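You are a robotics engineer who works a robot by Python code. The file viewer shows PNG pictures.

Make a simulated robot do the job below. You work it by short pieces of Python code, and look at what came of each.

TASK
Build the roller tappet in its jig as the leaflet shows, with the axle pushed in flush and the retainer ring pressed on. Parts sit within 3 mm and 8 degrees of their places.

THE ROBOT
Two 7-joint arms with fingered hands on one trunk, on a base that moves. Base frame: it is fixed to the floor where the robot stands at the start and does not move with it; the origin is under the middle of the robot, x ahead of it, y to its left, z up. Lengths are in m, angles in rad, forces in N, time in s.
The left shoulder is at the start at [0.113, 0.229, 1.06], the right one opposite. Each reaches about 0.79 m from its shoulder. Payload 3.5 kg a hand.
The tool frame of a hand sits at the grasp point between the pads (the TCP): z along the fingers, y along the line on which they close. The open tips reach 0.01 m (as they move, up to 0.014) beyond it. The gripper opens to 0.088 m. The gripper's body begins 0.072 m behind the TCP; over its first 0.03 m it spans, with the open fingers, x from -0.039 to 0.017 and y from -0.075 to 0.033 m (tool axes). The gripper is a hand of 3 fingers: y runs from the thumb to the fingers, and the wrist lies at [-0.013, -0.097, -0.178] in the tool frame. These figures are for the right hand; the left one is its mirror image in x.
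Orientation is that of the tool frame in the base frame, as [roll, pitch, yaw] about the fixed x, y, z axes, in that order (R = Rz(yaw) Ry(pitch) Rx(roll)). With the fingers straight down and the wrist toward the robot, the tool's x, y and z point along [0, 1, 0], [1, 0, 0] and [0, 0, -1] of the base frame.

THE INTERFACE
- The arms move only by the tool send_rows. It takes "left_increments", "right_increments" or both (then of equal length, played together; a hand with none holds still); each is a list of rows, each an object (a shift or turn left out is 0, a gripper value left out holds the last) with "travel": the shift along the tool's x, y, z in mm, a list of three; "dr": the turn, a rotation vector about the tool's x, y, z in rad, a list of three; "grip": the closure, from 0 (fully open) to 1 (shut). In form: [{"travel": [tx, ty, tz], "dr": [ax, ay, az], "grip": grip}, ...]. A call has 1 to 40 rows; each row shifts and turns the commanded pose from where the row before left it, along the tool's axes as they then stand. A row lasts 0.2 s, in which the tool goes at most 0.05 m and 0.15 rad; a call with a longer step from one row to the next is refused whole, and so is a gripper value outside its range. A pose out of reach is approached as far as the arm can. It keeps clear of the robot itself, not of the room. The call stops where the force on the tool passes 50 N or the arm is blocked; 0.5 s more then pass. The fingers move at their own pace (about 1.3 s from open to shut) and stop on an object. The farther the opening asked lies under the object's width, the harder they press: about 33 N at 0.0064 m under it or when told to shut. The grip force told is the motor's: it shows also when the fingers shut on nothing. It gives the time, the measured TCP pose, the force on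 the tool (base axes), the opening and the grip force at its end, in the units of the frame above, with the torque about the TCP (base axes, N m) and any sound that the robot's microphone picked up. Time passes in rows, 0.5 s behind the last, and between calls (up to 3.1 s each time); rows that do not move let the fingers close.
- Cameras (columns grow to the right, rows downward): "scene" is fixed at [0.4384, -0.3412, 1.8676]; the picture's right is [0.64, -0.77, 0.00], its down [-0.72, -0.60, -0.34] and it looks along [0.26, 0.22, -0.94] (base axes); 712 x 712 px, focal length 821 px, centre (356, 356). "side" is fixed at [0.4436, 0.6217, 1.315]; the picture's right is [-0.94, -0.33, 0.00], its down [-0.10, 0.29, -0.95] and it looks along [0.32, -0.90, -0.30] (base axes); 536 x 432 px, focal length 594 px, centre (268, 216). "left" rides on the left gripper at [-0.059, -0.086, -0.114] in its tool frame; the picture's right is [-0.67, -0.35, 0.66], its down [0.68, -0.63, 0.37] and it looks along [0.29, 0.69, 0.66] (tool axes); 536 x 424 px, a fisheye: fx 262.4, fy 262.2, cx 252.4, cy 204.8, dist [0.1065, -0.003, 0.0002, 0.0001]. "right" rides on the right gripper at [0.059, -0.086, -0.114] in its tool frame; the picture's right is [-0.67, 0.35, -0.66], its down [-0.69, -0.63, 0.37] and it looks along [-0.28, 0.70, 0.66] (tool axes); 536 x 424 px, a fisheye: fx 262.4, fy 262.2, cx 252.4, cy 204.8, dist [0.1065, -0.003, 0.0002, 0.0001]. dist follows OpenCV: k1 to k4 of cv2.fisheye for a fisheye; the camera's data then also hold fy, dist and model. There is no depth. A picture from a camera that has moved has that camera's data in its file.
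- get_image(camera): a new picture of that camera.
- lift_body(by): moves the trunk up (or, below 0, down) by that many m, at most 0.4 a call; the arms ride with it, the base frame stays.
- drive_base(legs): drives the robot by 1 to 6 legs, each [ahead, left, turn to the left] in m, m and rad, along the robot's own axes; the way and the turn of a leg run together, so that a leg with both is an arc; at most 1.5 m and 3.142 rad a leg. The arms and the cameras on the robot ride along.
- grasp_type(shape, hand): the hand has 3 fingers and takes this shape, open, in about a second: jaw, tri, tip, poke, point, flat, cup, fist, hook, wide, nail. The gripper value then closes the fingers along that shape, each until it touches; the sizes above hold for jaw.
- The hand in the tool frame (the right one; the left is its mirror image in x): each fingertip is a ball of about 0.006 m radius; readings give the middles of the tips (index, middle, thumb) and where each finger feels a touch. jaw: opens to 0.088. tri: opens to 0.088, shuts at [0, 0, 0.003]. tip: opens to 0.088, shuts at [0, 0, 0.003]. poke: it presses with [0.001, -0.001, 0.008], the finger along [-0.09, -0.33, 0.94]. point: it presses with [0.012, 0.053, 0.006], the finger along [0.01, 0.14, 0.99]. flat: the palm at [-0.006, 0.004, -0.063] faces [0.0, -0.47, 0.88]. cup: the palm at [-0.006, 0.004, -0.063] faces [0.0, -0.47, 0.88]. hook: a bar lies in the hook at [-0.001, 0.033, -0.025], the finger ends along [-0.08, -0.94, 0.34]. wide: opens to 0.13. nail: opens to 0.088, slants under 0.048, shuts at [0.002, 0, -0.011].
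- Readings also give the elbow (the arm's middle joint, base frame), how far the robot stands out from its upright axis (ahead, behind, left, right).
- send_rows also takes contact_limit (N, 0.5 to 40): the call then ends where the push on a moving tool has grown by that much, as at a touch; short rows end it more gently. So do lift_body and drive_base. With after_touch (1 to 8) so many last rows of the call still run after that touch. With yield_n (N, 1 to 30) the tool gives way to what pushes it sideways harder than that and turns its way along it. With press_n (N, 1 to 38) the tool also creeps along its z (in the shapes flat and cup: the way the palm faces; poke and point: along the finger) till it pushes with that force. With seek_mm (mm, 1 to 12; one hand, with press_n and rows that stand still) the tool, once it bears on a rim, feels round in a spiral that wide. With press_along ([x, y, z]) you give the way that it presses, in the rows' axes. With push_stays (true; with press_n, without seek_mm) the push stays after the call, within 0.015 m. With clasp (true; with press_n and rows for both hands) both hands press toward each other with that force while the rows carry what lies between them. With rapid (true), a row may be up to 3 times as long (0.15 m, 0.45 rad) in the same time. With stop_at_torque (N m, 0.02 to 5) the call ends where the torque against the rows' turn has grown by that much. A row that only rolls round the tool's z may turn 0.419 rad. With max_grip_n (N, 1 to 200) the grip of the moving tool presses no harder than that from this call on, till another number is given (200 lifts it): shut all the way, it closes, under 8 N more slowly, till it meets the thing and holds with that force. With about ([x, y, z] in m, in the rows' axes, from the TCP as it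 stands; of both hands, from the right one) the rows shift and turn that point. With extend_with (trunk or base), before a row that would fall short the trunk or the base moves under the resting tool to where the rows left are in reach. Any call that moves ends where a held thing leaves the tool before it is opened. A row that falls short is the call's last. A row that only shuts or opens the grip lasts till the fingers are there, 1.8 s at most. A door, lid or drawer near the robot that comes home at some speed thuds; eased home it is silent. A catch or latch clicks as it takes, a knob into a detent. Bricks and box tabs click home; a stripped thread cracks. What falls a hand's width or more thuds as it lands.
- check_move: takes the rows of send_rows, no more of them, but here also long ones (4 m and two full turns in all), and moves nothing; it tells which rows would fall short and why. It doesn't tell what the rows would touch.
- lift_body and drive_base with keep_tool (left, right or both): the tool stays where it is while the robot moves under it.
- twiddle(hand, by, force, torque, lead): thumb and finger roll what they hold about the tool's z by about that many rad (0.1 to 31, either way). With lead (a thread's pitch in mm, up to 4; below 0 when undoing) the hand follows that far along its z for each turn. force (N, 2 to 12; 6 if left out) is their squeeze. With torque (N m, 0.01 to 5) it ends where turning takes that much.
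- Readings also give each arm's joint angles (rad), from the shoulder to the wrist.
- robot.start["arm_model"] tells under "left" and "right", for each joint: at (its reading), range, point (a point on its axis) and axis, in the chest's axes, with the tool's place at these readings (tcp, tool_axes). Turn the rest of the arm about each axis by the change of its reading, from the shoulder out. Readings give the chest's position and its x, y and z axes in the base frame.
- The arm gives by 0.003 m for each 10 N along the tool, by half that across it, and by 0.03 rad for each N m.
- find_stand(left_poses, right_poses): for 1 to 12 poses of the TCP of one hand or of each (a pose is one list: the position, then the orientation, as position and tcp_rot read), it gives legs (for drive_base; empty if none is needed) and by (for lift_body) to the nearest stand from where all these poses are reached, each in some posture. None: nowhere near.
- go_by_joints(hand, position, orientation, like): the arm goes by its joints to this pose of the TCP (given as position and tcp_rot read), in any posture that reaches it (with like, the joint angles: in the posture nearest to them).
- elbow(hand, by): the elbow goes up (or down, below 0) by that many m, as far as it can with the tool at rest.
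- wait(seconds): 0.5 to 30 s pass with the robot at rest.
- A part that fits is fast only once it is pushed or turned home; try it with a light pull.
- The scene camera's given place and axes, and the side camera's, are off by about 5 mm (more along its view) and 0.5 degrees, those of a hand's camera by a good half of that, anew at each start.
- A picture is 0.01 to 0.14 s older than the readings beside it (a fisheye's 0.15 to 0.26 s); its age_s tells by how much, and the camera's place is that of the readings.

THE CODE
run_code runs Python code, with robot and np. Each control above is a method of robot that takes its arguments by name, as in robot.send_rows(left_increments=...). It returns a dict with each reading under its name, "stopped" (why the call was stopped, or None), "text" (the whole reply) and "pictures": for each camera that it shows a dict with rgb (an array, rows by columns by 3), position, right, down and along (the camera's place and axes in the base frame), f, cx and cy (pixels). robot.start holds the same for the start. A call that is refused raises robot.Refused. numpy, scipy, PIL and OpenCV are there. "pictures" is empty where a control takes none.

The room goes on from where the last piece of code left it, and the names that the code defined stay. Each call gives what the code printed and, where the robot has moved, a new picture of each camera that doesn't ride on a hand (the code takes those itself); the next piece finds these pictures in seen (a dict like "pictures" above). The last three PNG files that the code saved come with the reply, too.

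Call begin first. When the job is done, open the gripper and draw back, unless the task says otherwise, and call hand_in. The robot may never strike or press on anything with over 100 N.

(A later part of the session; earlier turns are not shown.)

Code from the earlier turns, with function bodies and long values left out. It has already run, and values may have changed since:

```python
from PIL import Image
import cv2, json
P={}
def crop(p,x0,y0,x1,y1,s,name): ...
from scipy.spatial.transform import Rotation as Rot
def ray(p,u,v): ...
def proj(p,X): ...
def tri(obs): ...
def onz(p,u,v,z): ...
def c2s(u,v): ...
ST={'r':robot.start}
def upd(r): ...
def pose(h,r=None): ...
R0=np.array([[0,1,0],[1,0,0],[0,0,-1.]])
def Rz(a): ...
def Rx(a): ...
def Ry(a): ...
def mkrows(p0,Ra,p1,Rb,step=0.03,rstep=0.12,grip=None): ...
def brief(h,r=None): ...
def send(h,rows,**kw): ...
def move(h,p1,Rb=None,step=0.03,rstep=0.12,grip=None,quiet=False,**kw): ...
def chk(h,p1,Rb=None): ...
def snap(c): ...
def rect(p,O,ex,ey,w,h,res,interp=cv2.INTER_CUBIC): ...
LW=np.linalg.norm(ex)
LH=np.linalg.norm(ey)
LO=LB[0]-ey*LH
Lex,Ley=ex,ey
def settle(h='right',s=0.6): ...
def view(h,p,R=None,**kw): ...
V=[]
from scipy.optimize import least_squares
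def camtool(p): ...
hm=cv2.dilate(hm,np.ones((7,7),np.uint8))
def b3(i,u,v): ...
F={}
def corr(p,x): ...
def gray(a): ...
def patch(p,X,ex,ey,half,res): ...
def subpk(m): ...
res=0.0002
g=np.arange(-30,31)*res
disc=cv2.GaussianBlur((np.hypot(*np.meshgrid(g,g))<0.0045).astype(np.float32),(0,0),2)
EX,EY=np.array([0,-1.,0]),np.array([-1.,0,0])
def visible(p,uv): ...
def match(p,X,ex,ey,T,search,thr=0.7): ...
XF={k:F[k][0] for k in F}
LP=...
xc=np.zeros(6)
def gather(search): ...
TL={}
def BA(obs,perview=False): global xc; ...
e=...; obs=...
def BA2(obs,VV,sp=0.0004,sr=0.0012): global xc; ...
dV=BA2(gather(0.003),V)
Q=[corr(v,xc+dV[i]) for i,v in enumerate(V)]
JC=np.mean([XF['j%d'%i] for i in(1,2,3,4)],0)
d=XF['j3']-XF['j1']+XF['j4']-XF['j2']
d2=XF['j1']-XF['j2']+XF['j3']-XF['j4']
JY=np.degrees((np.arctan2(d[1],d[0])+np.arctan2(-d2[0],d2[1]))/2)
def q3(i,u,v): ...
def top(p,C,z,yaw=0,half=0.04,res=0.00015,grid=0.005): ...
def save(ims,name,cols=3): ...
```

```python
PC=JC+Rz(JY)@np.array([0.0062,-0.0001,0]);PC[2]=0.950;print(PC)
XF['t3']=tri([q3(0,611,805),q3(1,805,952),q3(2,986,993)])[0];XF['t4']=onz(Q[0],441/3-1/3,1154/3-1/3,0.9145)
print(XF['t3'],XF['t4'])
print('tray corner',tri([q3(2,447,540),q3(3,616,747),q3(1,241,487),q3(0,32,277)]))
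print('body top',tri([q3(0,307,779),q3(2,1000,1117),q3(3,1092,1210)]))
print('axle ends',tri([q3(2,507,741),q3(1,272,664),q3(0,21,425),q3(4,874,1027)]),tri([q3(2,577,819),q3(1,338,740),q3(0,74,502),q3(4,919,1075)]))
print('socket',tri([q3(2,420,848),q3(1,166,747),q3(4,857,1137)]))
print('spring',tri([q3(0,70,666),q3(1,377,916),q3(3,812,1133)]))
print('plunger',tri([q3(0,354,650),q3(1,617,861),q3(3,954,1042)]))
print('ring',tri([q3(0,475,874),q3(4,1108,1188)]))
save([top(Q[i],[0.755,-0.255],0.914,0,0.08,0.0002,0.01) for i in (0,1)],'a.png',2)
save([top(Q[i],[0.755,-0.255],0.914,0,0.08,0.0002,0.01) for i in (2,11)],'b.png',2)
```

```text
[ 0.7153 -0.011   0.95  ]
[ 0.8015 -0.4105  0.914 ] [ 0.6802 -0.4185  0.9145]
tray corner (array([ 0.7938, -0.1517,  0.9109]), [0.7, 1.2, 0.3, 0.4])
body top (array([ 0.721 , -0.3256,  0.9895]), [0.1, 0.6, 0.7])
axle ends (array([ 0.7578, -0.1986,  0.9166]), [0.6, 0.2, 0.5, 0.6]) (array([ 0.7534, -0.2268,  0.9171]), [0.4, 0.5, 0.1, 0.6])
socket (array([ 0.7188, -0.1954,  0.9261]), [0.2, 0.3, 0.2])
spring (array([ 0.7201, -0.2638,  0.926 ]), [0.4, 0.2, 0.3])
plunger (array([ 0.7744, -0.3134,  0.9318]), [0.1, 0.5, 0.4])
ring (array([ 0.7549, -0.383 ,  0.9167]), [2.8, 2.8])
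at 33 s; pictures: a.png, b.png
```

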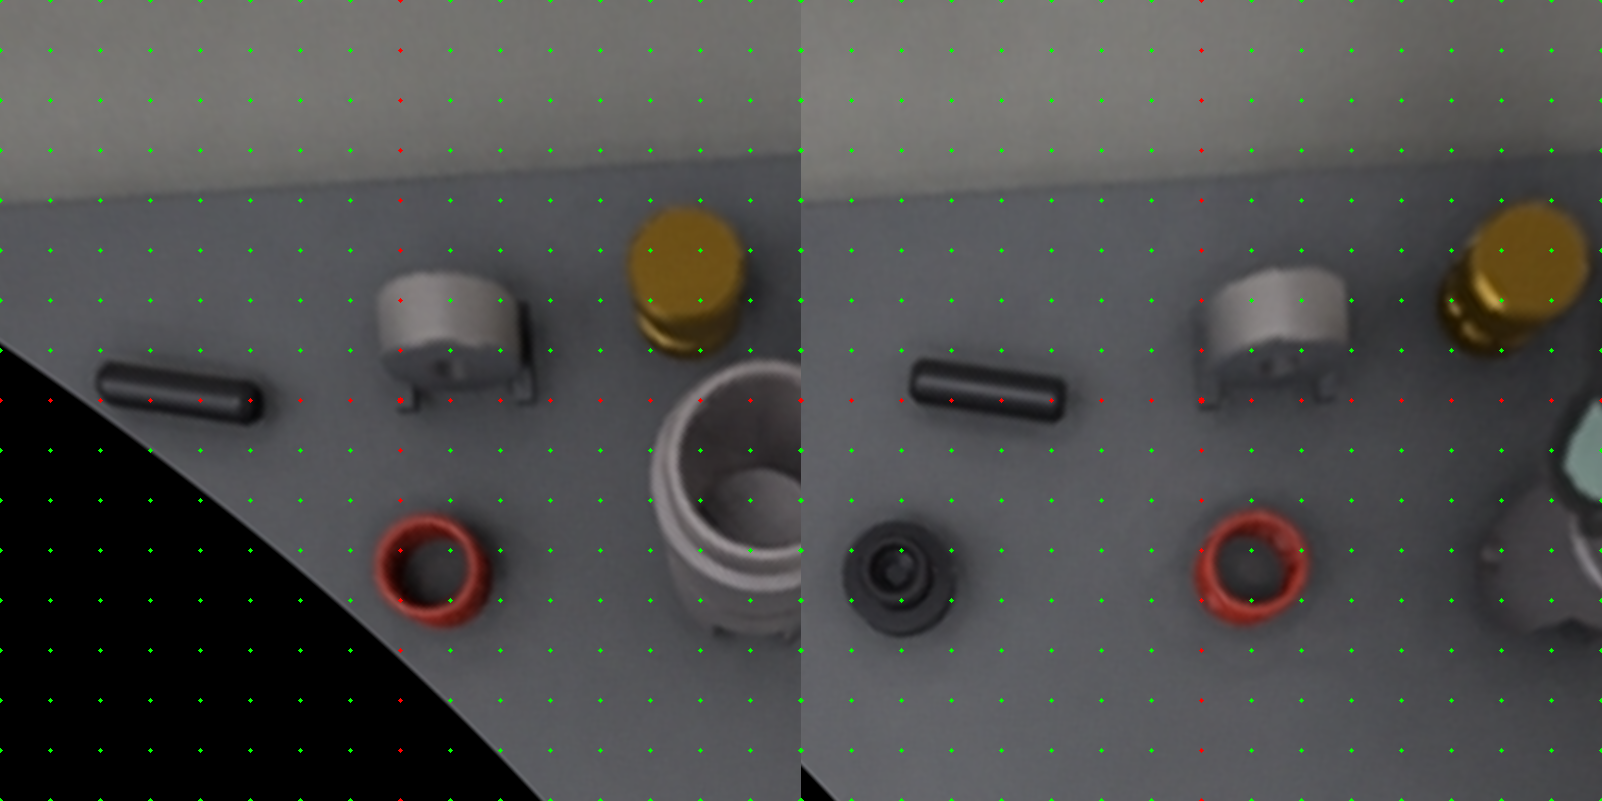

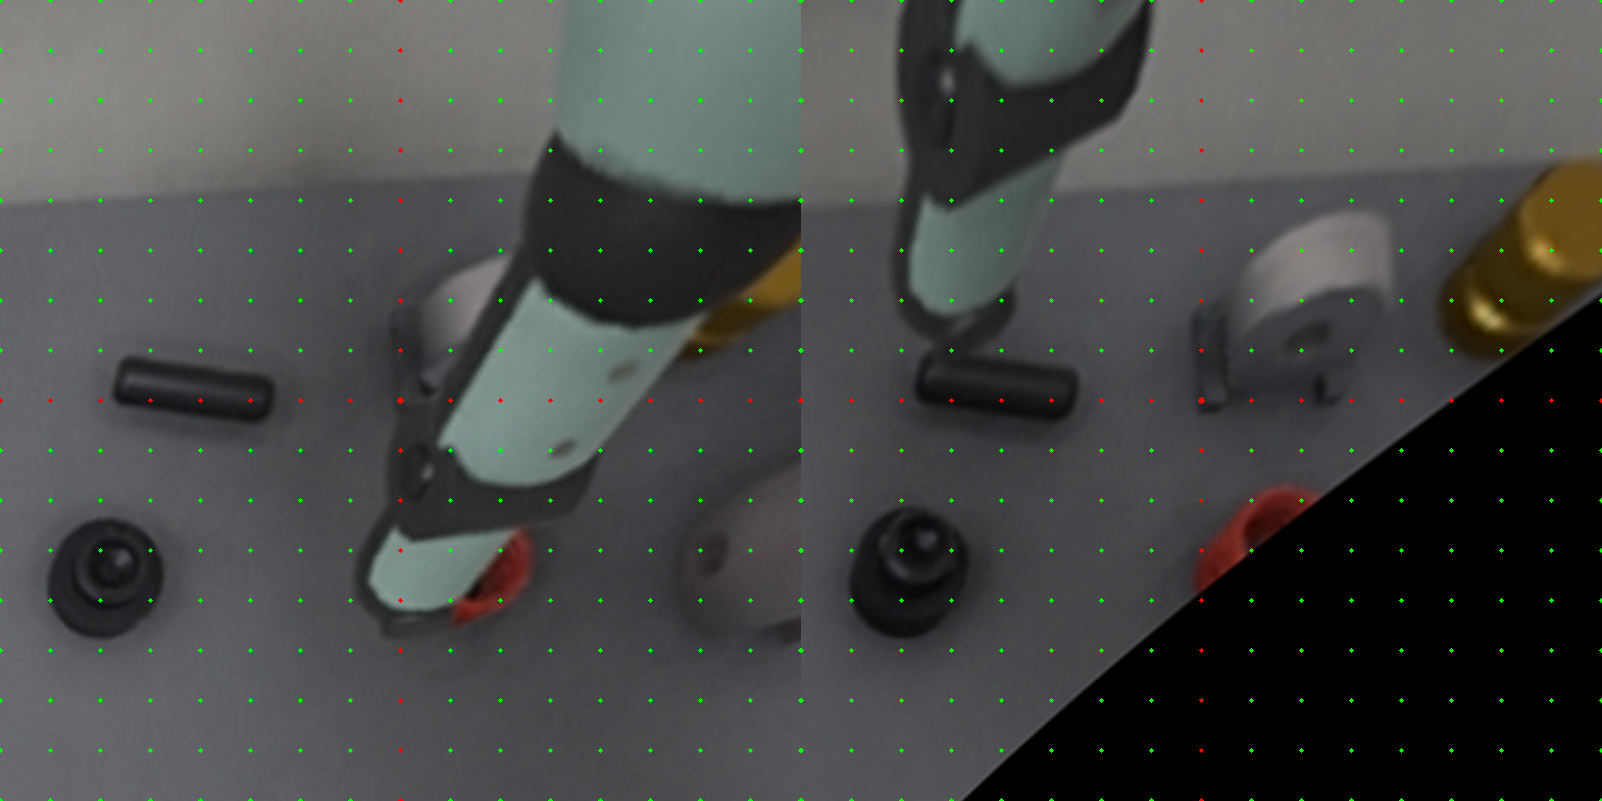

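```python
def tp(i,u,v,C=None,z=0.950,yaw=None,half=0.04,res=0.0001,QQ=None):
    C=JC if C is None else C; yaw=JY if yaw is None else yaw
    n=int(round(half/res));u=u%(2*n+1);v=v%(2*n+1)
    X=np.array([C[0],C[1],z])+Rz(yaw)@EX*(u-n)*res+Rz(yaw)@EY*(v-n)*res
    p=(QQ or Q)[i] if isinstance(i,int) else i
    return (p,*proj(p,X))
def J(X): return (Rz(JY).T@(np.array(X)-PC))*1000
for n,o in [('stop',[(4,412,100),(6,1172,62),(8,421,130),(7,1100,76),(10,1139,103)]),('pin nl',[(4,265,440),(8,273,464),(7,963,416),(10,997,438)]),('pin nr',[(4,563,441),(8,566,464),(7,1259,415),(10,1287,436)]),('pin fl',[(4,265,143),(8,272,168),(10,998,148)]),('V r',[(4,456,494),(6,1235,477),(8,460,505),(5,476,470)]),('V bottom',[(4,406,503),(6,1197,492),(5,412,485)])]:
    X,e=tri([tp(*a) for a in o]);print(n,J(X),e)
move('left',[0.50,0.32,1.20],R0)
move('right',[0.70,-0.13,1.03],R0)
ims=[]
for sh in ['tip','tri','nail','jaw']:
    r=upd(robot.grasp_type(shape=sh,hand='right'));print(sh,r['right_fingertips'],r['right_grip_width'])
    for g_ in (0.6,0.85):
        r=send('right',[{'grip':g_}]);settle();r=ST['r'];print(g_,r['right_fingertips'],r['right_grip_width'])
    p=snap('right');s=snap('side')
    ims.append(np.vstack([cv2.resize(p['rgb'][150:350,160:360],(400,400),interpolation=cv2.INTER_CUBIC),cv2.resize(s['rgb'][140:270,210:340],(400,400),interpolation=cv2.INTER_CUBIC)]))
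save(ims,'a.png',4)
```

```text
stop [17.0148  0.064  13.9095] [0.2, 0.2, 0.2, 0.3, 0.3]
pin nl [-13.8183  13.6735  12.891 ] [0.1, 0.1, 0.1, 0.1]
pin nr [-13.7725 -13.6243  12.8948] [0.2, 0.2, 0.1, 0.2]
pin fl [13.7227 13.7362 12.286 ] [0.1, 0.1, 0.1]
V r [-17.3865  -4.6911   7.3301] [0.1, 0.2, 0.2, 0.3]
V bottom [-17.1174  -0.119    3.6684] [0.3, 0.2, 0.4]
left t 34.3 pos [0.5    0.3219 1.1993] rot [3.139, 0.0, 1.572] F [-0.1, 0.2, 0.8] M [-0.01, 0.03, 0.0] w 0.0879 gf 0.1 stop None
right t 35.6 pos [ 0.7003 -0.1309  1.0305] rot [-3.136, 0.001, 1.568] F [0.2, 0.2, -1.1] M [0.01, 0.01, -0.01] w 0.0877 gf 0.0 stop None
tip [[0.0005, 0.0484, 0.0016], [-0.0074, -0.0024, -0.0385], [-0.0002, -0.0499, 0.0015]] 0.0881
0.6 [[0.0006, 0.0229, 0.0033], [-0.0073, -0.0036, -0.039], [0.0008, -0.0232, 0.002]] 0.0352
0.85 [[0.0001, 0.0126, 0.0027], [-0.0072, -0.0026, -0.0398], [0.0, -0.0132, 0.0033]] 0.0118
tri [[0.0065, 0.0475, 0.003], [-0.0083, 0.0448, 0.0032], [0.0004, -0.0486, 0.0008]] 0.0776
0.6 [[0.0069, 0.0236, 0.0035], [-0.0071, 0.0228, 0.0029], [0.0002, -0.0242, 0.0018]] 0.0358
0.85 [[0.0065, 0.0131, 0.0027], [-0.0079, 0.0132, 0.0033], [-0.0002, -0.0128, 0.0022]] 0.0142
nail [[0.0009, 0.0481, 0.0022], [-0.0078, -0.0031, -0.0378], [0.0003, -0.0494, 0.0026]] 0.0816
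0.6 [[0.0013, 0.0232, -0.0114], [-0.0073, -0.0025, -0.0394], [0.0013, -0.0236, -0.0115]] 0.035
0.85 [[0.0018, 0.0127, -0.0106], [-0.0073, -0.0026, -0.04], [0.0019, -0.0128, -0.0117]] 0.0116
jaw [[0.0044, 0.049, 0.0021], [-0.0092, 0.0458, 0.0039], [0.0001, -0.0491, 0.0021]] 0.0808
0.6 [[0.0045, 0.0243, 0.0038], [-0.0091, 0.0239, 0.0039], [0.0006, -0.0248, 0.0033]] 0.0347
0.85 [[0.0049, 0.0133, 0.0036], [-0.0089, 0.0126, 0.0036], [0.0004, -0.0125, 0.0018]] 0.0148
at 57 s; pictures: scene, side, a.png
```

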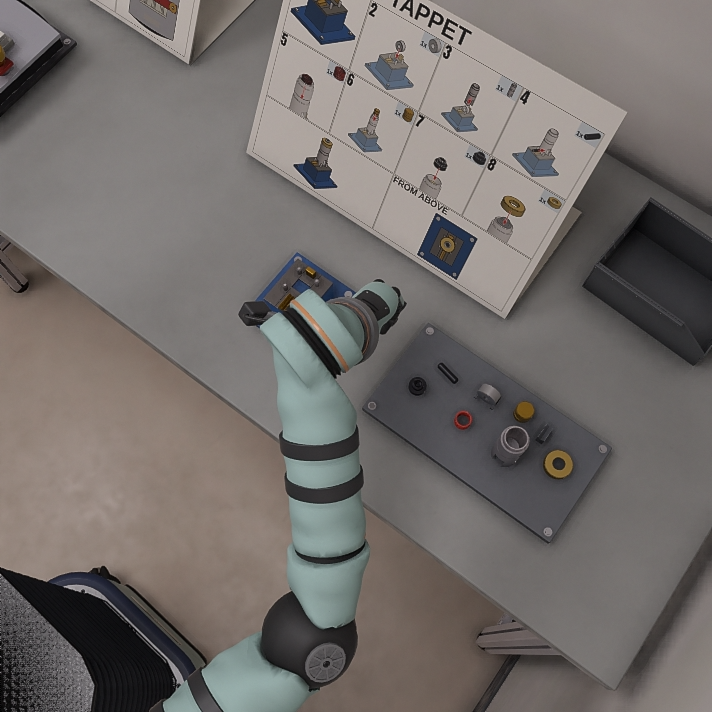

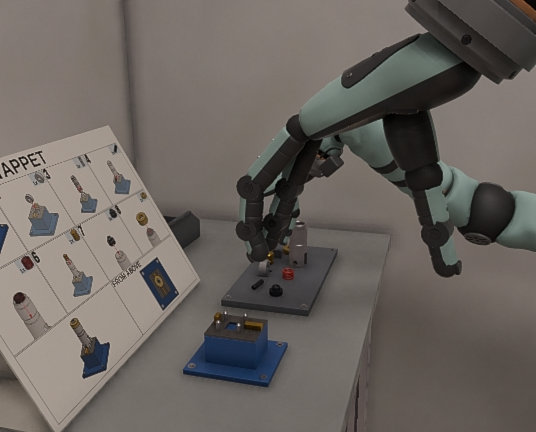

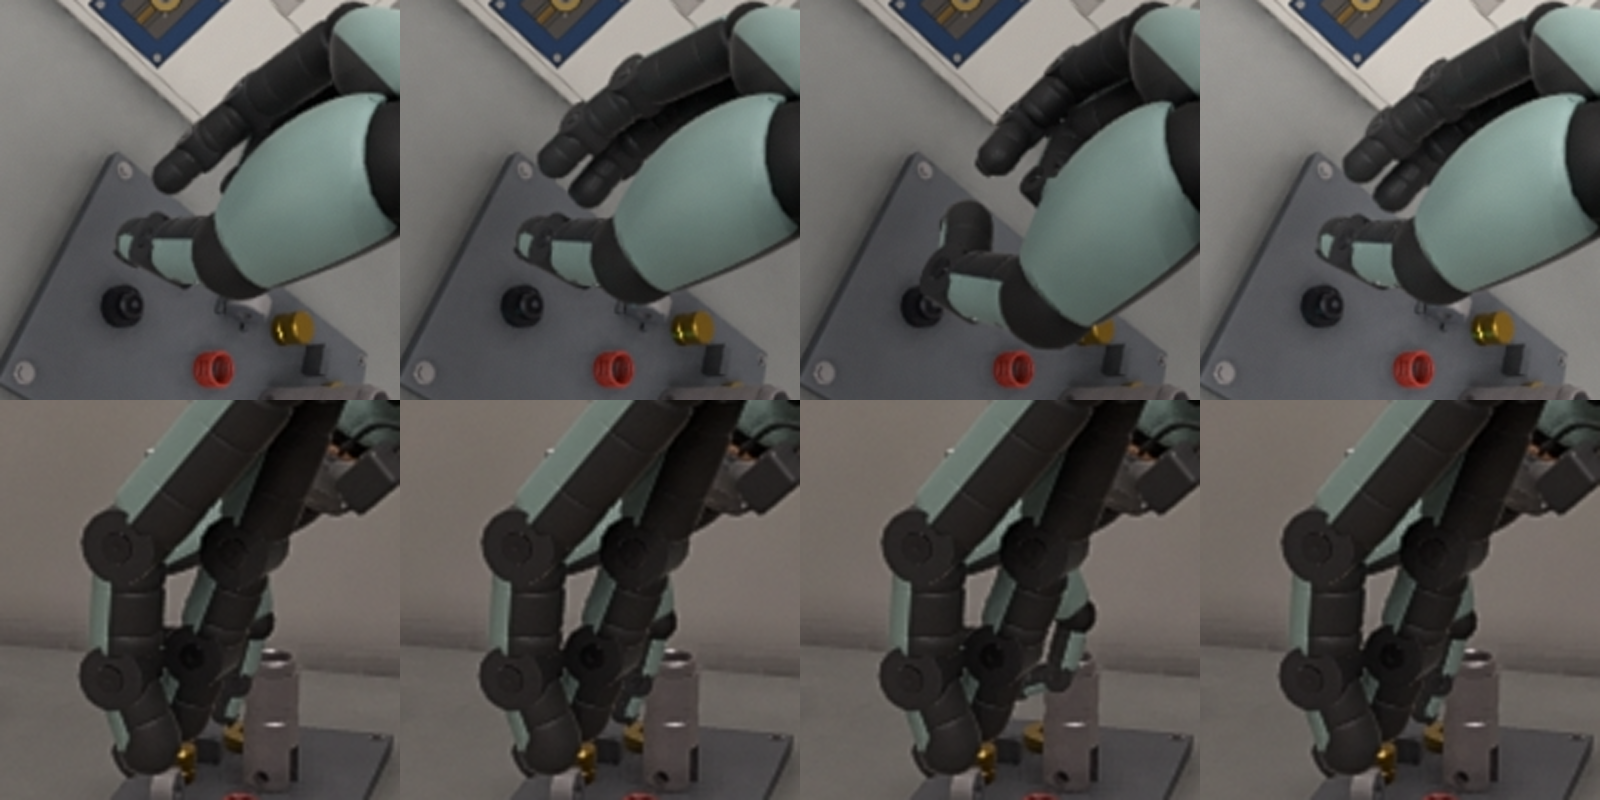

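```python
CT={'right':(np.array([0.059,-0.086,-0.114]),np.array([[-0.670,0.348,-0.656],[-0.685,-0.630,0.366],[-0.286,0.694,0.660]]).T)}
Mx=np.diag([-1.,1,1]);CT['left']=(Mx@CT['right'][0],Mx@CT['right'][1]@Mx)
def campose(h,C,T,pix,roll):
    c,Rc=CT[h];p=dict(P[h]);p['position']=c;p['right'],p['down'],p['along']=Rc.T
    dt=ray(p,*pix)[1];d=np.array(T)-np.array(C);d/=np.linalg.norm(d)
    a=R0@dt
    h0=np.degrees(np.arctan2(a[1],a[0]));h1=np.degrees(np.arctan2(d[1],d[0]))
    R=Rz(h1)@Ry(np.degrees(np.arcsin(a[2])-np.arcsin(d[2])))@Rz(-h0)@R0
    R=Rot.from_rotvec(d*np.radians(roll)).as_matrix()@R
    return np.array(C)-R@c,R
Ln=np.cross(Lex,Ley);Ln*=-np.sign(Ln[0])
def clear(h,p,R):
    s=1 if h=='right' else -1
    pts=np.array([[x*s,y,z] for x in(-0.024,0.02) for y in(-0.057,0.062) for z in (-0.06,0.009)])
    W=p+pts@R.T;wr=p+R@[-0.013*s,-0.097,-0.178];cm=p+R@CT[h][0]
    return dict(zmin=round(min(W[:,2].min(),wr[2]-0.055,cm[2]-0.025),3),leaf=round(((W-XF['L3'])@Ln).min(),3),wrist=wr.round(3))
for hd,el,ds in[(-65,15,0.19),(-75,18,0.2)]:
  for roll in(-40,-20,0):
    T=PC+[0,0,0.04];d=Rz(hd)@Ry(el)@[1,0,0]
    p,R=campose('left',T-d*ds,T,(390,120),roll)
    print(hd,roll,p,clear('left',p,R),chk('left',p,R)[:150].replace('\n',' '))
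```

```text
-65 -40 [0.7193 0.0897 0.9255] {'zmin': np.float64(0.897), 'leaf': np.float64(0.048), 'wrist': array([0.652, 0.251, 1.03 ])} every row is in reach left fingertips at the last pose, as now bent (base frame): [[0.764, 0.073, 0.933], [0.768, 0.081, 0.922], [0.67, 0.102, 0.922]]
-65 -20 [0.7456 0.096  0.9457] {'zmin': np.float64(0.908), 'leaf': np.float64(0.044), 'wrist': array([0.661, 0.249, 1.049])} every row is in reach left fingertips at the last pose, as now bent (base frame): [[0.785, 0.074, 0.964], [0.793, 0.083, 0.956], [0.701, 0.114, 0.93]]
-65 0 [0.7647 0.0967 0.9735] {'zmin': np.float64(0.932), 'leaf': np.float64(0.054), 'wrist': array([0.663, 0.244, 1.07 ])} every row is in reach left fingertips at the last pose, as now bent (base frame): [[0.795, 0.068, 0.999], [0.806, 0.077, 0.995], [0.728, 0.122, 0.949]
-75 -40 [0.7334 0.0998 0.9334] {'zmin': np.float64(0.907), 'leaf': np.float64(0.041), 'wrist': array([0.697, 0.265, 1.046])} every row is in reach left fingertips at the last pose, as now bent (base frame): [[0.774, 0.075, 0.939], [0.779, 0.083, 0.928], [0.686, 0.121, 0.932]
-75 -20 [0.7606 0.1004 0.9533] {'zmin': np.float64(0.918), 'leaf': np.float64(0.036), 'wrist': array([0.705, 0.26 , 1.066])} every row is in reach left fingertips at the last pose, as now bent (base frame): [[0.796, 0.071, 0.969], [0.805, 0.079, 0.962], [0.719, 0.127, 0.94]]
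-75 0 [0.78   0.0964 0.9806] {'zmin': np.float64(0.941), 'leaf': np.float64(0.047), 'wrist': array([0.707, 0.254, 1.086])} every row is in reach left fingertips at the last pose, as now bent (base frame): [[0.805, 0.062, 1.004], [0.817, 0.069, 1.0], [0.748, 0.129, 0.958]]
at 57 s; pictures: scene, side
```

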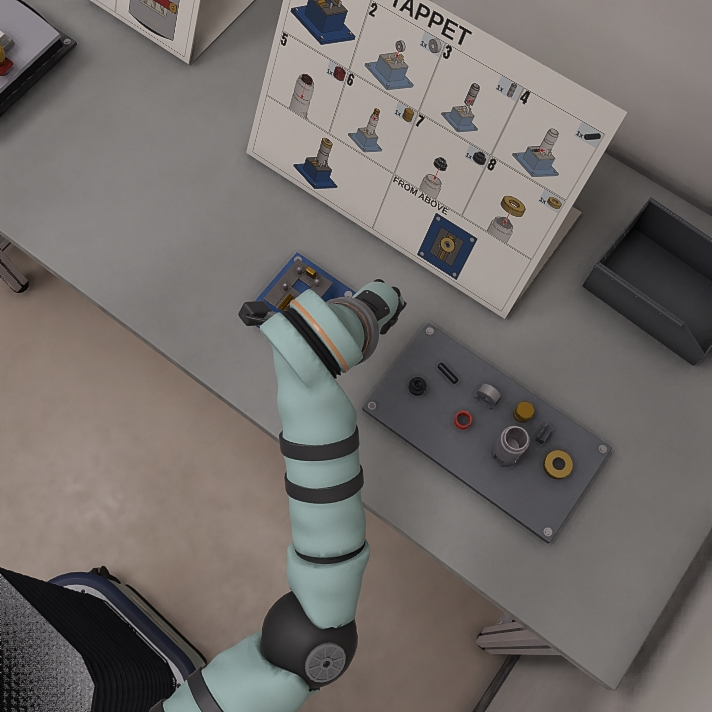

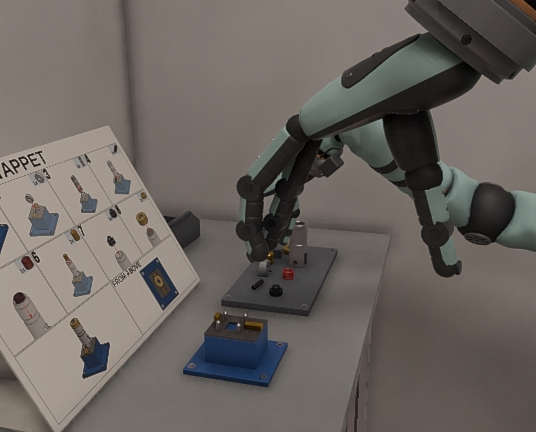

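```python
upd(robot.grasp_type(shape='fist',hand='left'))
move('right',[0.70,-0.22,1.05],R0)
LO2=LO+(XF['L3']-LP['L3'])
def lpt(u,v): return LO2+Lex*u*0.00025+Ley*v*0.00025
cands=[]
for T in (lpt(330,480),lpt(760,480)):
    p,R=campose('left',T+Ln*0.19+[0,0.04,0],T,(380,130),0)
    print(p,clear('left',p,R),chk('left',p,R)[:200]);cands.append((p,R))
```

```text
right t 60.1 pos [ 0.6976 -0.2193  1.0516] rot [-3.138, 0.001, 1.57] F [-0.4, 0.0, -0.6] M [0.02, -0.02, 0.04] w 0.0149 gf 0.1 stop None
[0.8699 0.212  1.07  ] {'zmin': np.float64(1.041), 'leaf': np.float64(-0.001), 'wrist': array([0.718, 0.214, 1.205])} left hand would fall short: row 9 (row 9: the arm is stretched; short by 0.045 m and 0.052 rad; no clear posture reaches the last pose from here; it does with the base 0.1 m ahead and 0.0 to the left;
[0.878  0.1048 1.0694] {'zmin': np.float64(1.04), 'leaf': np.float64(-0.001), 'wrist': array([0.726, 0.106, 1.205])} left hand would fall short: row 9, 10 (row 9: the arm is stretched; short by 0.029 m and 0.017 rad; no clear posture reaches the last pose from here; it does with the base 0.1 m ahead and 0.0 to the l
at 60 s; pictures: scene, side
```

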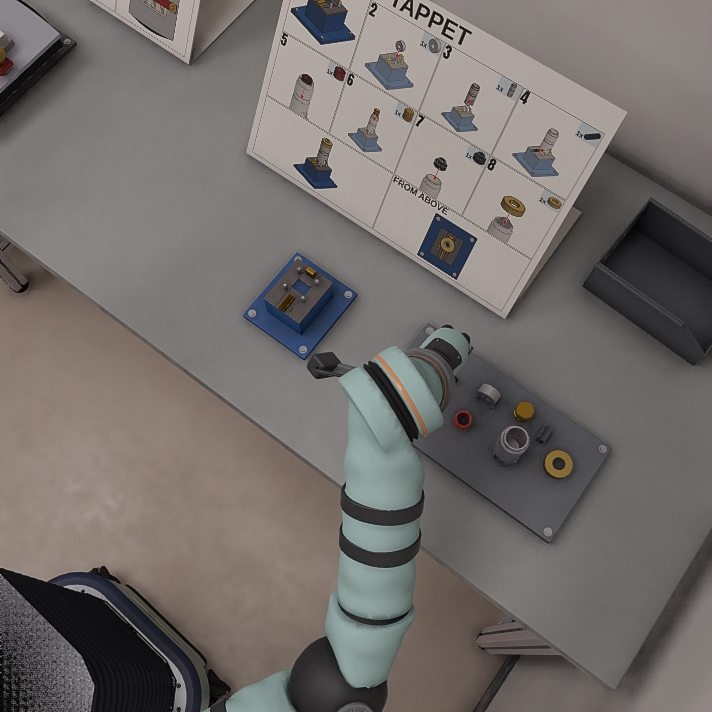

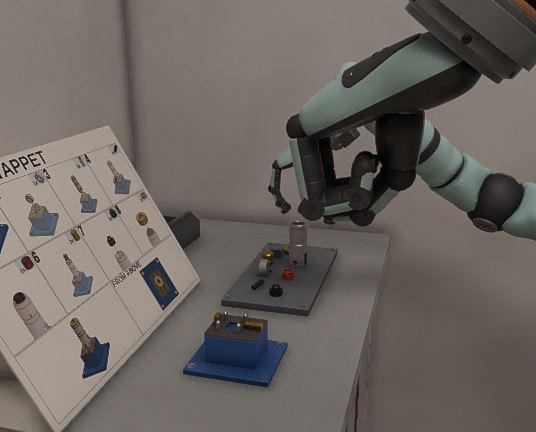

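```python
p,R=cands[1];p=p+[-0.055,-0.02,0.0]
print(clear('left',p,R),chk('left',p,R)[:100])
L1=view('left',p+[-0.03,0.06,0.01],R)
L2=view('left',p+[0,-0.04,0],R)
Image.fromarray(rect(L1,LO2,Lex,Ley,LW*0.6,LH,0.00025)).save('a.png')
Image.fromarray(rect(L2,LO2,Lex,Ley,LW,LH,0.00025)).save('b.png')
```

```text
{'zmin': np.float64(1.04), 'leaf': np.float64(0.048), 'wrist': array([0.671, 0.086, 1.205])} left hand would fall short: row 9 (row 9: the arm is stretched; short by 0.003 m and 0.0 rad; the la
left t 63.8 pos [0.7929 0.1437 1.0781] rot [2.824, 0.118, 1.767] F [-0.3, 0.4, 0.0] M [0.04, 0.0, 0.01] w 0.0 gf 0.0 stop None
left t 65.8 pos [0.8174 0.0594 1.0736] rot [2.818, 0.129, 1.754] F [0.3, -0.6, -0.8] M [-0.01, -0.04, 0.01] w 0.0 gf 0.2 stop None
at 66 s; pictures: scene, side, a.png, b.png
```

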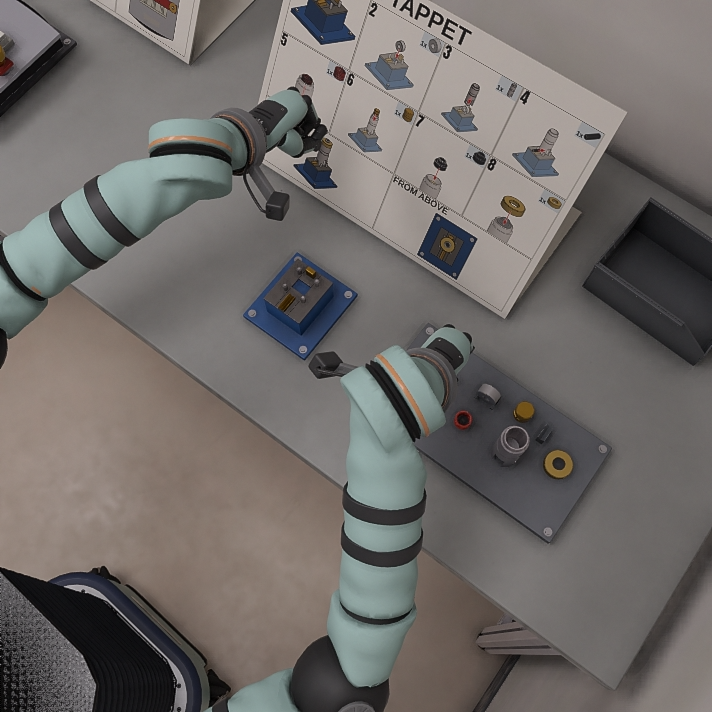

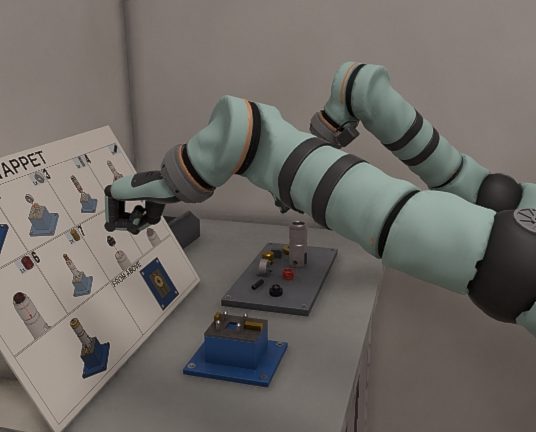

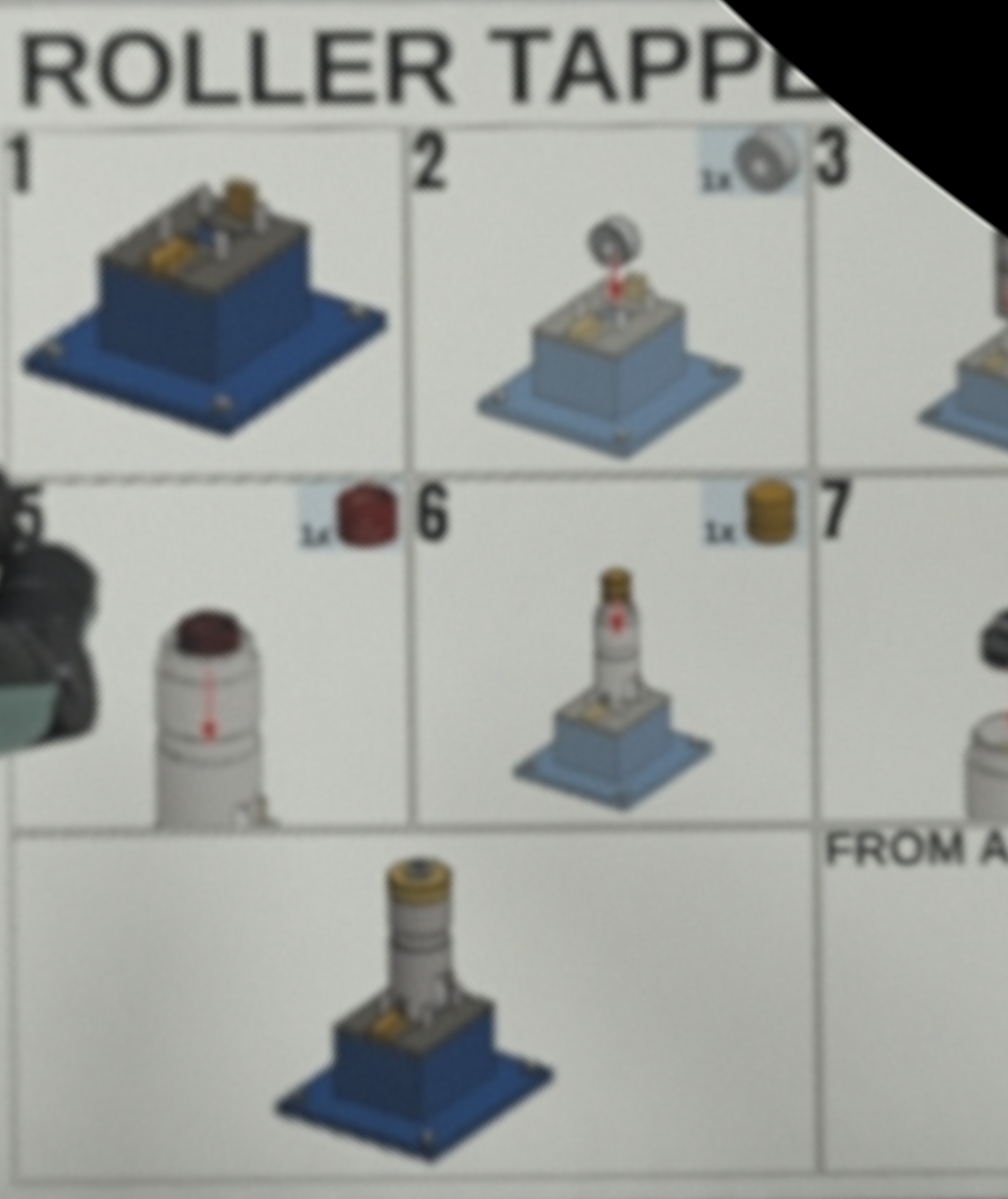

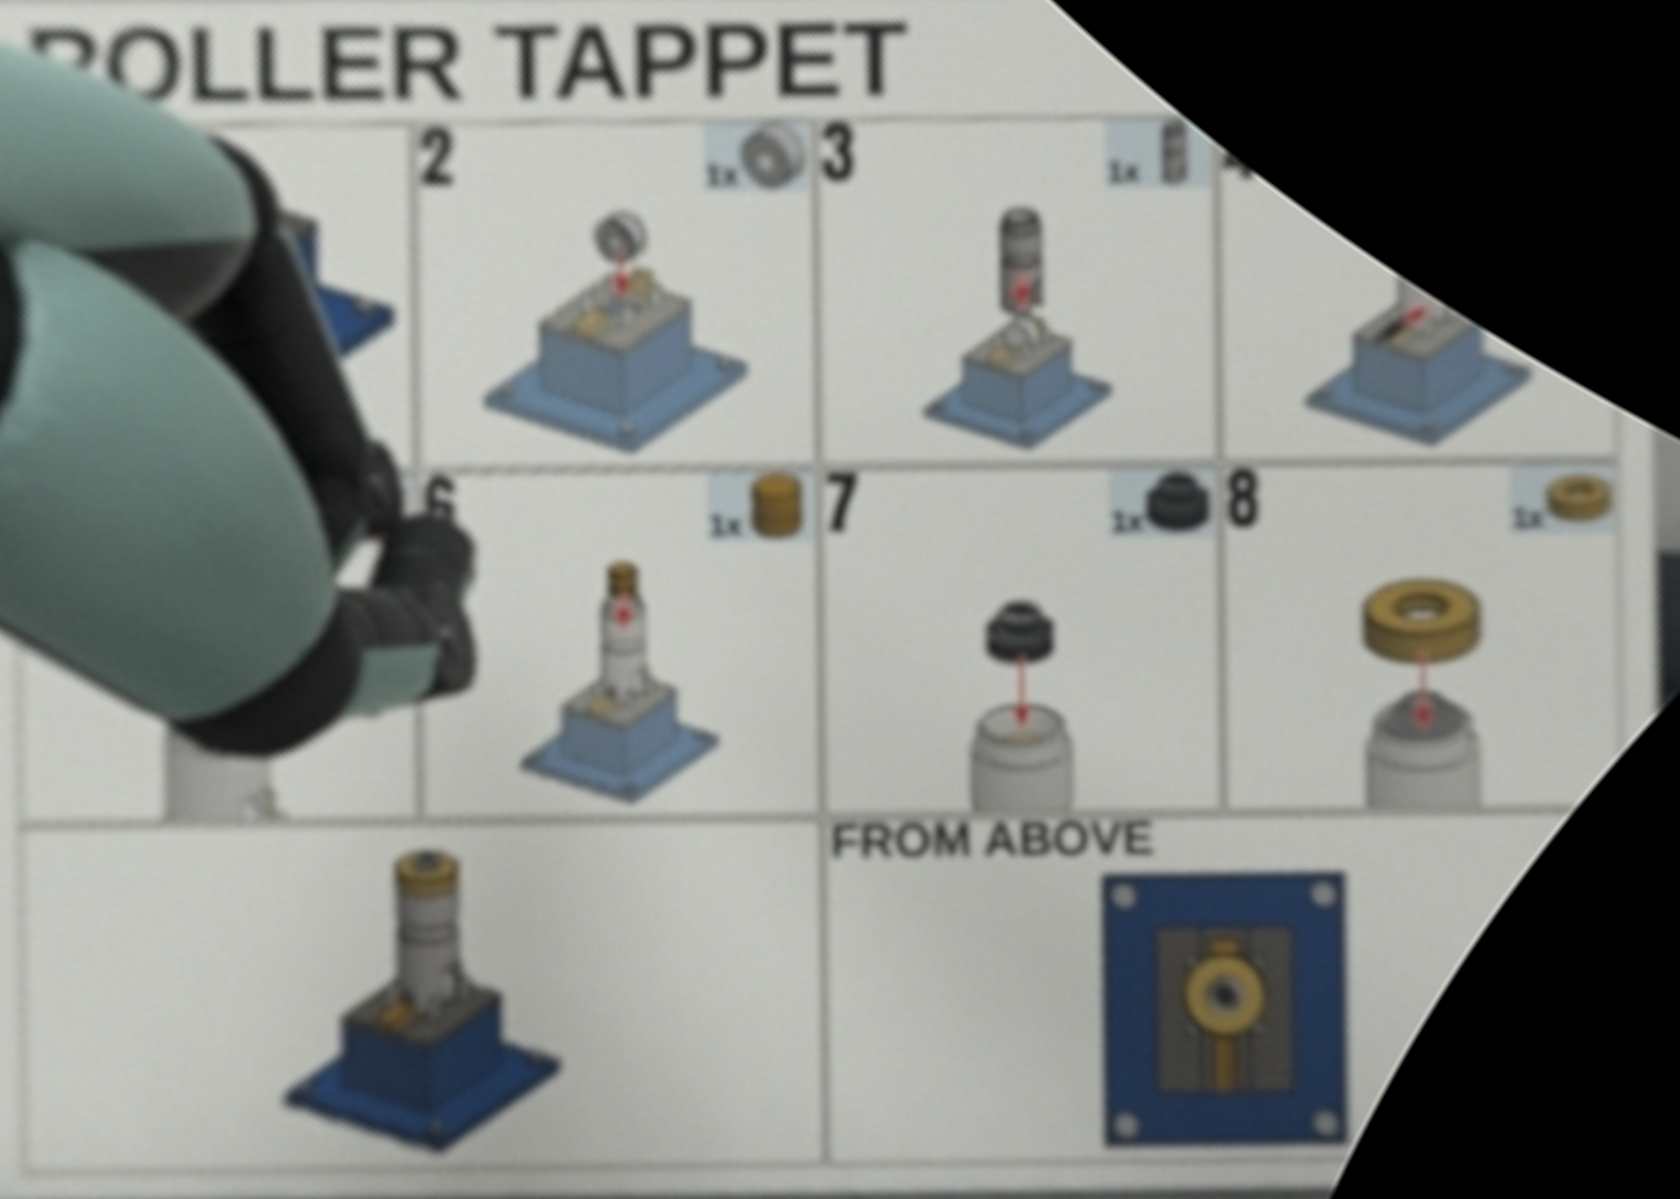

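```python
T=PC+[0,0,0.04];d=Rz(-75)@Ry(12)@[1,0,0]
pL,RL=campose('left',T-d*0.20,T,(380,135),0)
print(pL,clear('left',pL,RL))
move('left',[0.74,0.14,1.07])
move('left',pL+[-0.02,0.02,0.07],RL)
L3=view('left',pL,RL,contact_limit=8)
print(ST['r']['left_elbow'])
crop(L3,0,0,536,424,2.5,'a.png')
```

```text
[0.7778 0.0864 0.9796] {'zmin': np.float64(0.934), 'leaf': np.float64(0.057), 'wrist': array([0.709, 0.26 , 1.059])}
left t 67.8 pos [0.7384 0.1415 1.0699] rot [2.816, 0.131, 1.753] F [-0.5, -0.3, 0.6] M [-0.03, 0.01, 0.03] w 0.0 gf 0.0 stop None
left t 70.9 pos [0.7585 0.1077 1.0483] rot [2.501, 0.212, 0.55] F [0.8, 0.1, -0.4] M [0.02, 0.02, 0.01] w 0.0 gf 0.2 stop None
left t 75.0 pos [0.7791 0.0847 0.9785] rot [2.501, 0.223, 0.547] F [0.5, -0.2, 0.1] M [-0.02, 0.01, 0.01] w 0.0 gf 0.0 stop None
[0.4187, 0.2678, 1.0283]
at 75 s; pictures: scene, side, a.png
```

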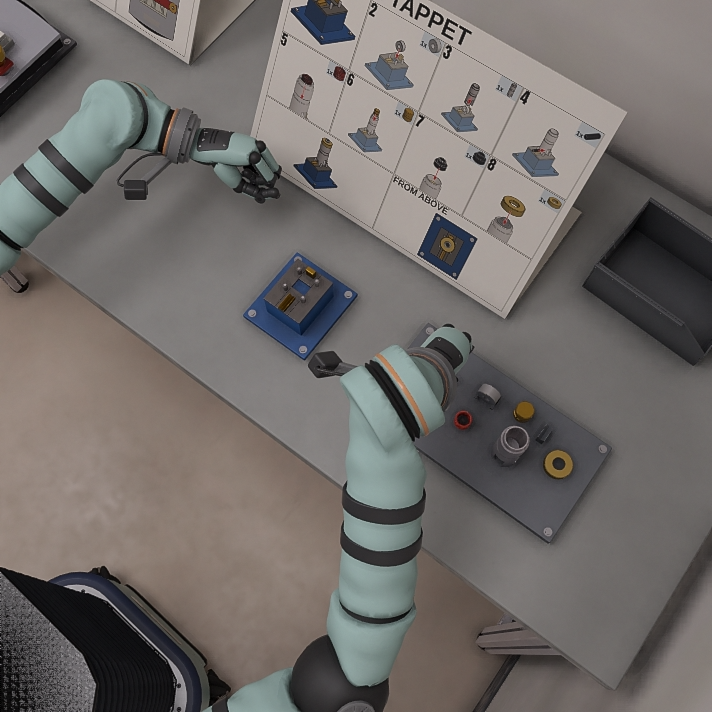

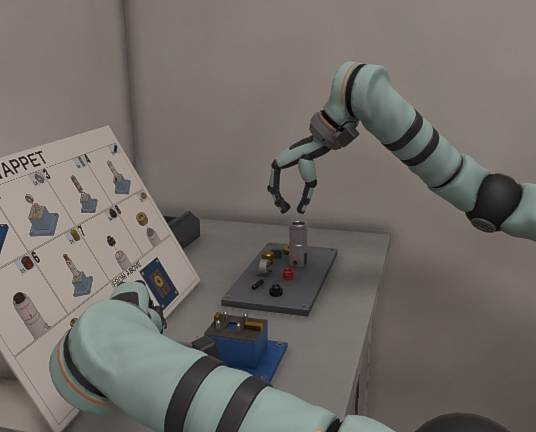

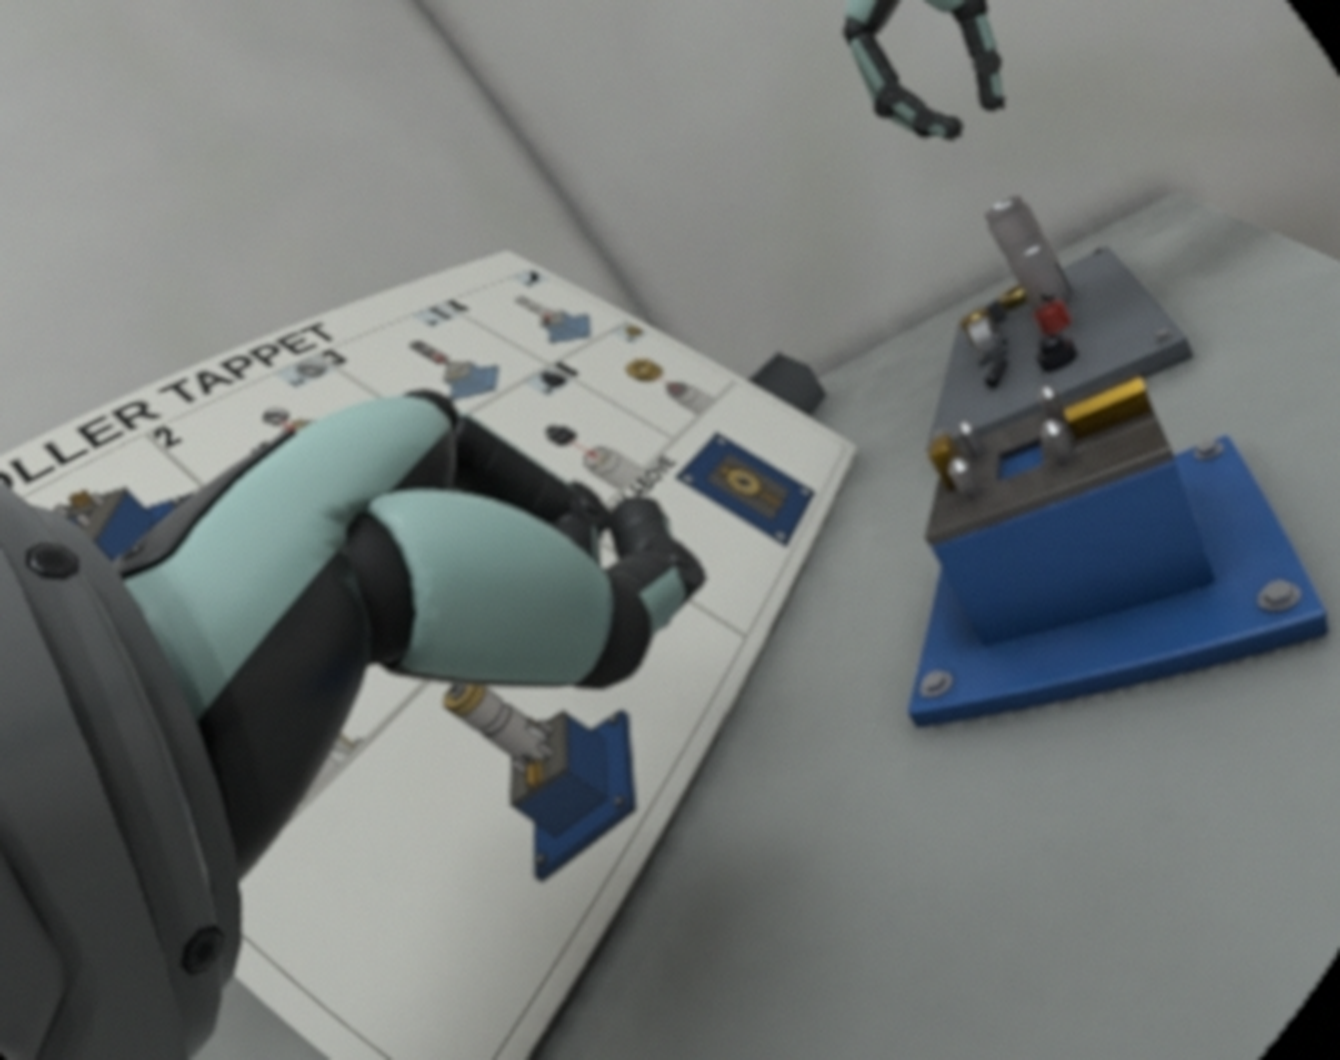

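```python
hml=np.zeros((424,536),np.uint8)
cv2.fillPoly(hml,[(np.array([[0,470],[120,560],[290,410],[430,380],[600,480],[660,490],[715,570],[630,700],[380,690],[250,900],[200,1060],[0,1060]])/2.5).astype(np.int32)],1)
hmr=np.zeros((424,536),np.uint8)
cv2.fillPoly(hmr,[np.array([[285,163],[335,146],[400,165],[460,208],[536,175],[536,424],[420,424],[418,375],[358,272],[295,310],[250,290],[268,228]])],1)
def visible(p,uv):
    H,W=p['rgb'].shape[:2]
    if uv[...,0].min()<1 or uv[...,1].min()<1 or uv[...,0].max()>W-2 or uv[...,1].max()>H-2: return False
    m={'right':hmr,'left':hml}.get(p.get('cam'))
    if m is not None and m[uv[...,1].astype(int),uv[...,0].astype(int)].any(): return False
    return True
# re-reference leaflet templates at fitted points
for k in list(TL):
    best=None
    for v in Q:
        im,uv=patch(v,XF[k],Lex,Ley,0.012,res)
        if visible(v,uv) and not hm[uv[...,1].astype(int),uv[...,0].astype(int)].any():
            a=cv2.contourArea(np.array([uv[0,0],uv[0,-1],uv[-1,-1],uv[-1,0]]))
            if best is None or a>best[0]: best=(a,gray(im))
    TL[k]=best[1]
XC={'right':xc.copy(),'left':np.zeros(6)}
def locate(p,sp=0.0005,sr=0.0012,searches=(0.003,0.002),verbose=False,x0=None):
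    x0=XC[p['cam']] if x0 is None else x0;d=np.zeros(6);sg=np.array([sp]*3+[sr]*3);ob=[];e=np.zeros(1)
    for s_ in searches:
        q=corr(p,x0+d);ob=[]
        for k,X in XF.items():
            m=match(q,X,Lex,Ley,TL[k],s_,0.8) if k[0]=='L' else match(q,X,EX,EY,disc,s_,0.78)
            if m: ob.append((k,m[0]))
        if not ob: break
        XX=np.array([XF[k] for k,_ in ob]);UV=np.array([u for _,u in ob])
        s=least_squares(lambda d:np.concatenate([((proj(corr(p,x0+d),XX)-UV)/0.2).ravel(),d/sg]),d,loss='soft_l1',f_scale=1.5,x_scale=0.001);d=s.x;e=s.fun[:-6]*0.2
    q=corr(p,x0+d);q['d']=d;q['raw']=p
    if verbose: print('loc',p['cam'],[k for k,_ in ob],'rms %.2f'%np.sqrt((e**2).mean()),(d*1000).round(2))
    return q
ds=[]
for L in (L1,L2,L3):
    ds.append(locate(L,0.004,0.008,(0.009,0.005,0.003),True)['d'])
XC['left']=np.mean(ds,0)
def virt(q,X,half=0.04,n=400,up=(0,0,1)):
    X=np.array(X,float);d=X-q['position'];dist=np.linalg.norm(d);d/=dist
    ex=np.cross(d,up);ex/=np.linalg.norm(ex);ey=np.cross(d,ex)
    im,_=patch(q,X,ex,ey,half,half/n)
    return dict(rgb=im.copy(),position=q['position'],right=ex,down=ey,along=d,f=dist/(half/n),cx=n,cy=n)
def line(v,pts,col=(0,255,0),dots=False):
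    uv=proj(v,np.array(pts))
    if dots:
        for a in uv: cv2.circle(v['rgb'],tuple(int(round(x)) for x in a),1,col,-1)
    else: cv2.polylines(v['rgb'],[(uv*16).astype(np.int32)],False,col,1,cv2.LINE_AA,4)
def circ(C,r,ax=(0,0,1),n=48):
    ax=np.array(ax,float);ax/=np.linalg.norm(ax);a=np.cross(ax,[0.3,0.5,0.81]);a/=np.linalg.norm(a);b=np.cross(ax,a);t=np.linspace(0,2*np.pi,n+1)
    return np.array(C)+r*(np.outer(np.cos(t),a)+np.outer(np.sin(t),b))
def W(x,y,z): return PC+Rz(JY)@np.array([x,y,z])/1000
JX=Rz(JY)@np.array([1.,0,0]);JYv=Rz(JY)@np.array([0,1.,0]);Z=np.array([0,0,1.])
def jigov(v):
    line(v,[W(-40,28,0),W(27.7,28,0),W(27.7,-28,0),W(-40,-28,0),W(-40,28,0)],(255,255,0))
    line(v,[W(-7,9.7,0),W(7,9.7,0),W(7,-9.7,0),W(-7,-9.7,0),W(-7,9.7,0)],(255,255,0))
qL=locate(L3,0.001,0.002,verbose=True);v=virt(qL,W(0,0,10),0.06);jigov(v);save([v['rgb']],'a.png')
```

```text
loc left ['j3', 'L0', 'L1', 'L2', 'L3', 'L5', 'L7', 'L8', 'L9', 'L10', 'L11', 'L12'] rms 0.17 [-0.09  0.07  1.17  4.39  1.25  1.98]
loc left ['j3', 'j4', 'L1', 'L2', 'L3', 'L4', 'L5', 'L6', 'L8', 'L9', 'L10', 'L11', 'L12'] rms 0.17 [-0.59  1.98  0.07  1.63  0.34  3.86]
loc left ['L2', 'L4', 'L5', 'L6', 'L9', 'L11', 'L13'] rms 0.11 [ 0.61  0.24  1.6  -0.34  2.53  2.94]
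loc left ['L2', 'L4', 'L5', 'L6', 'L9', 'L11', 'L13'] rms 0.11 [ 0.58 -0.12  0.8  -1.06  1.24  0.25]
at 75 s; pictures: a.png
```

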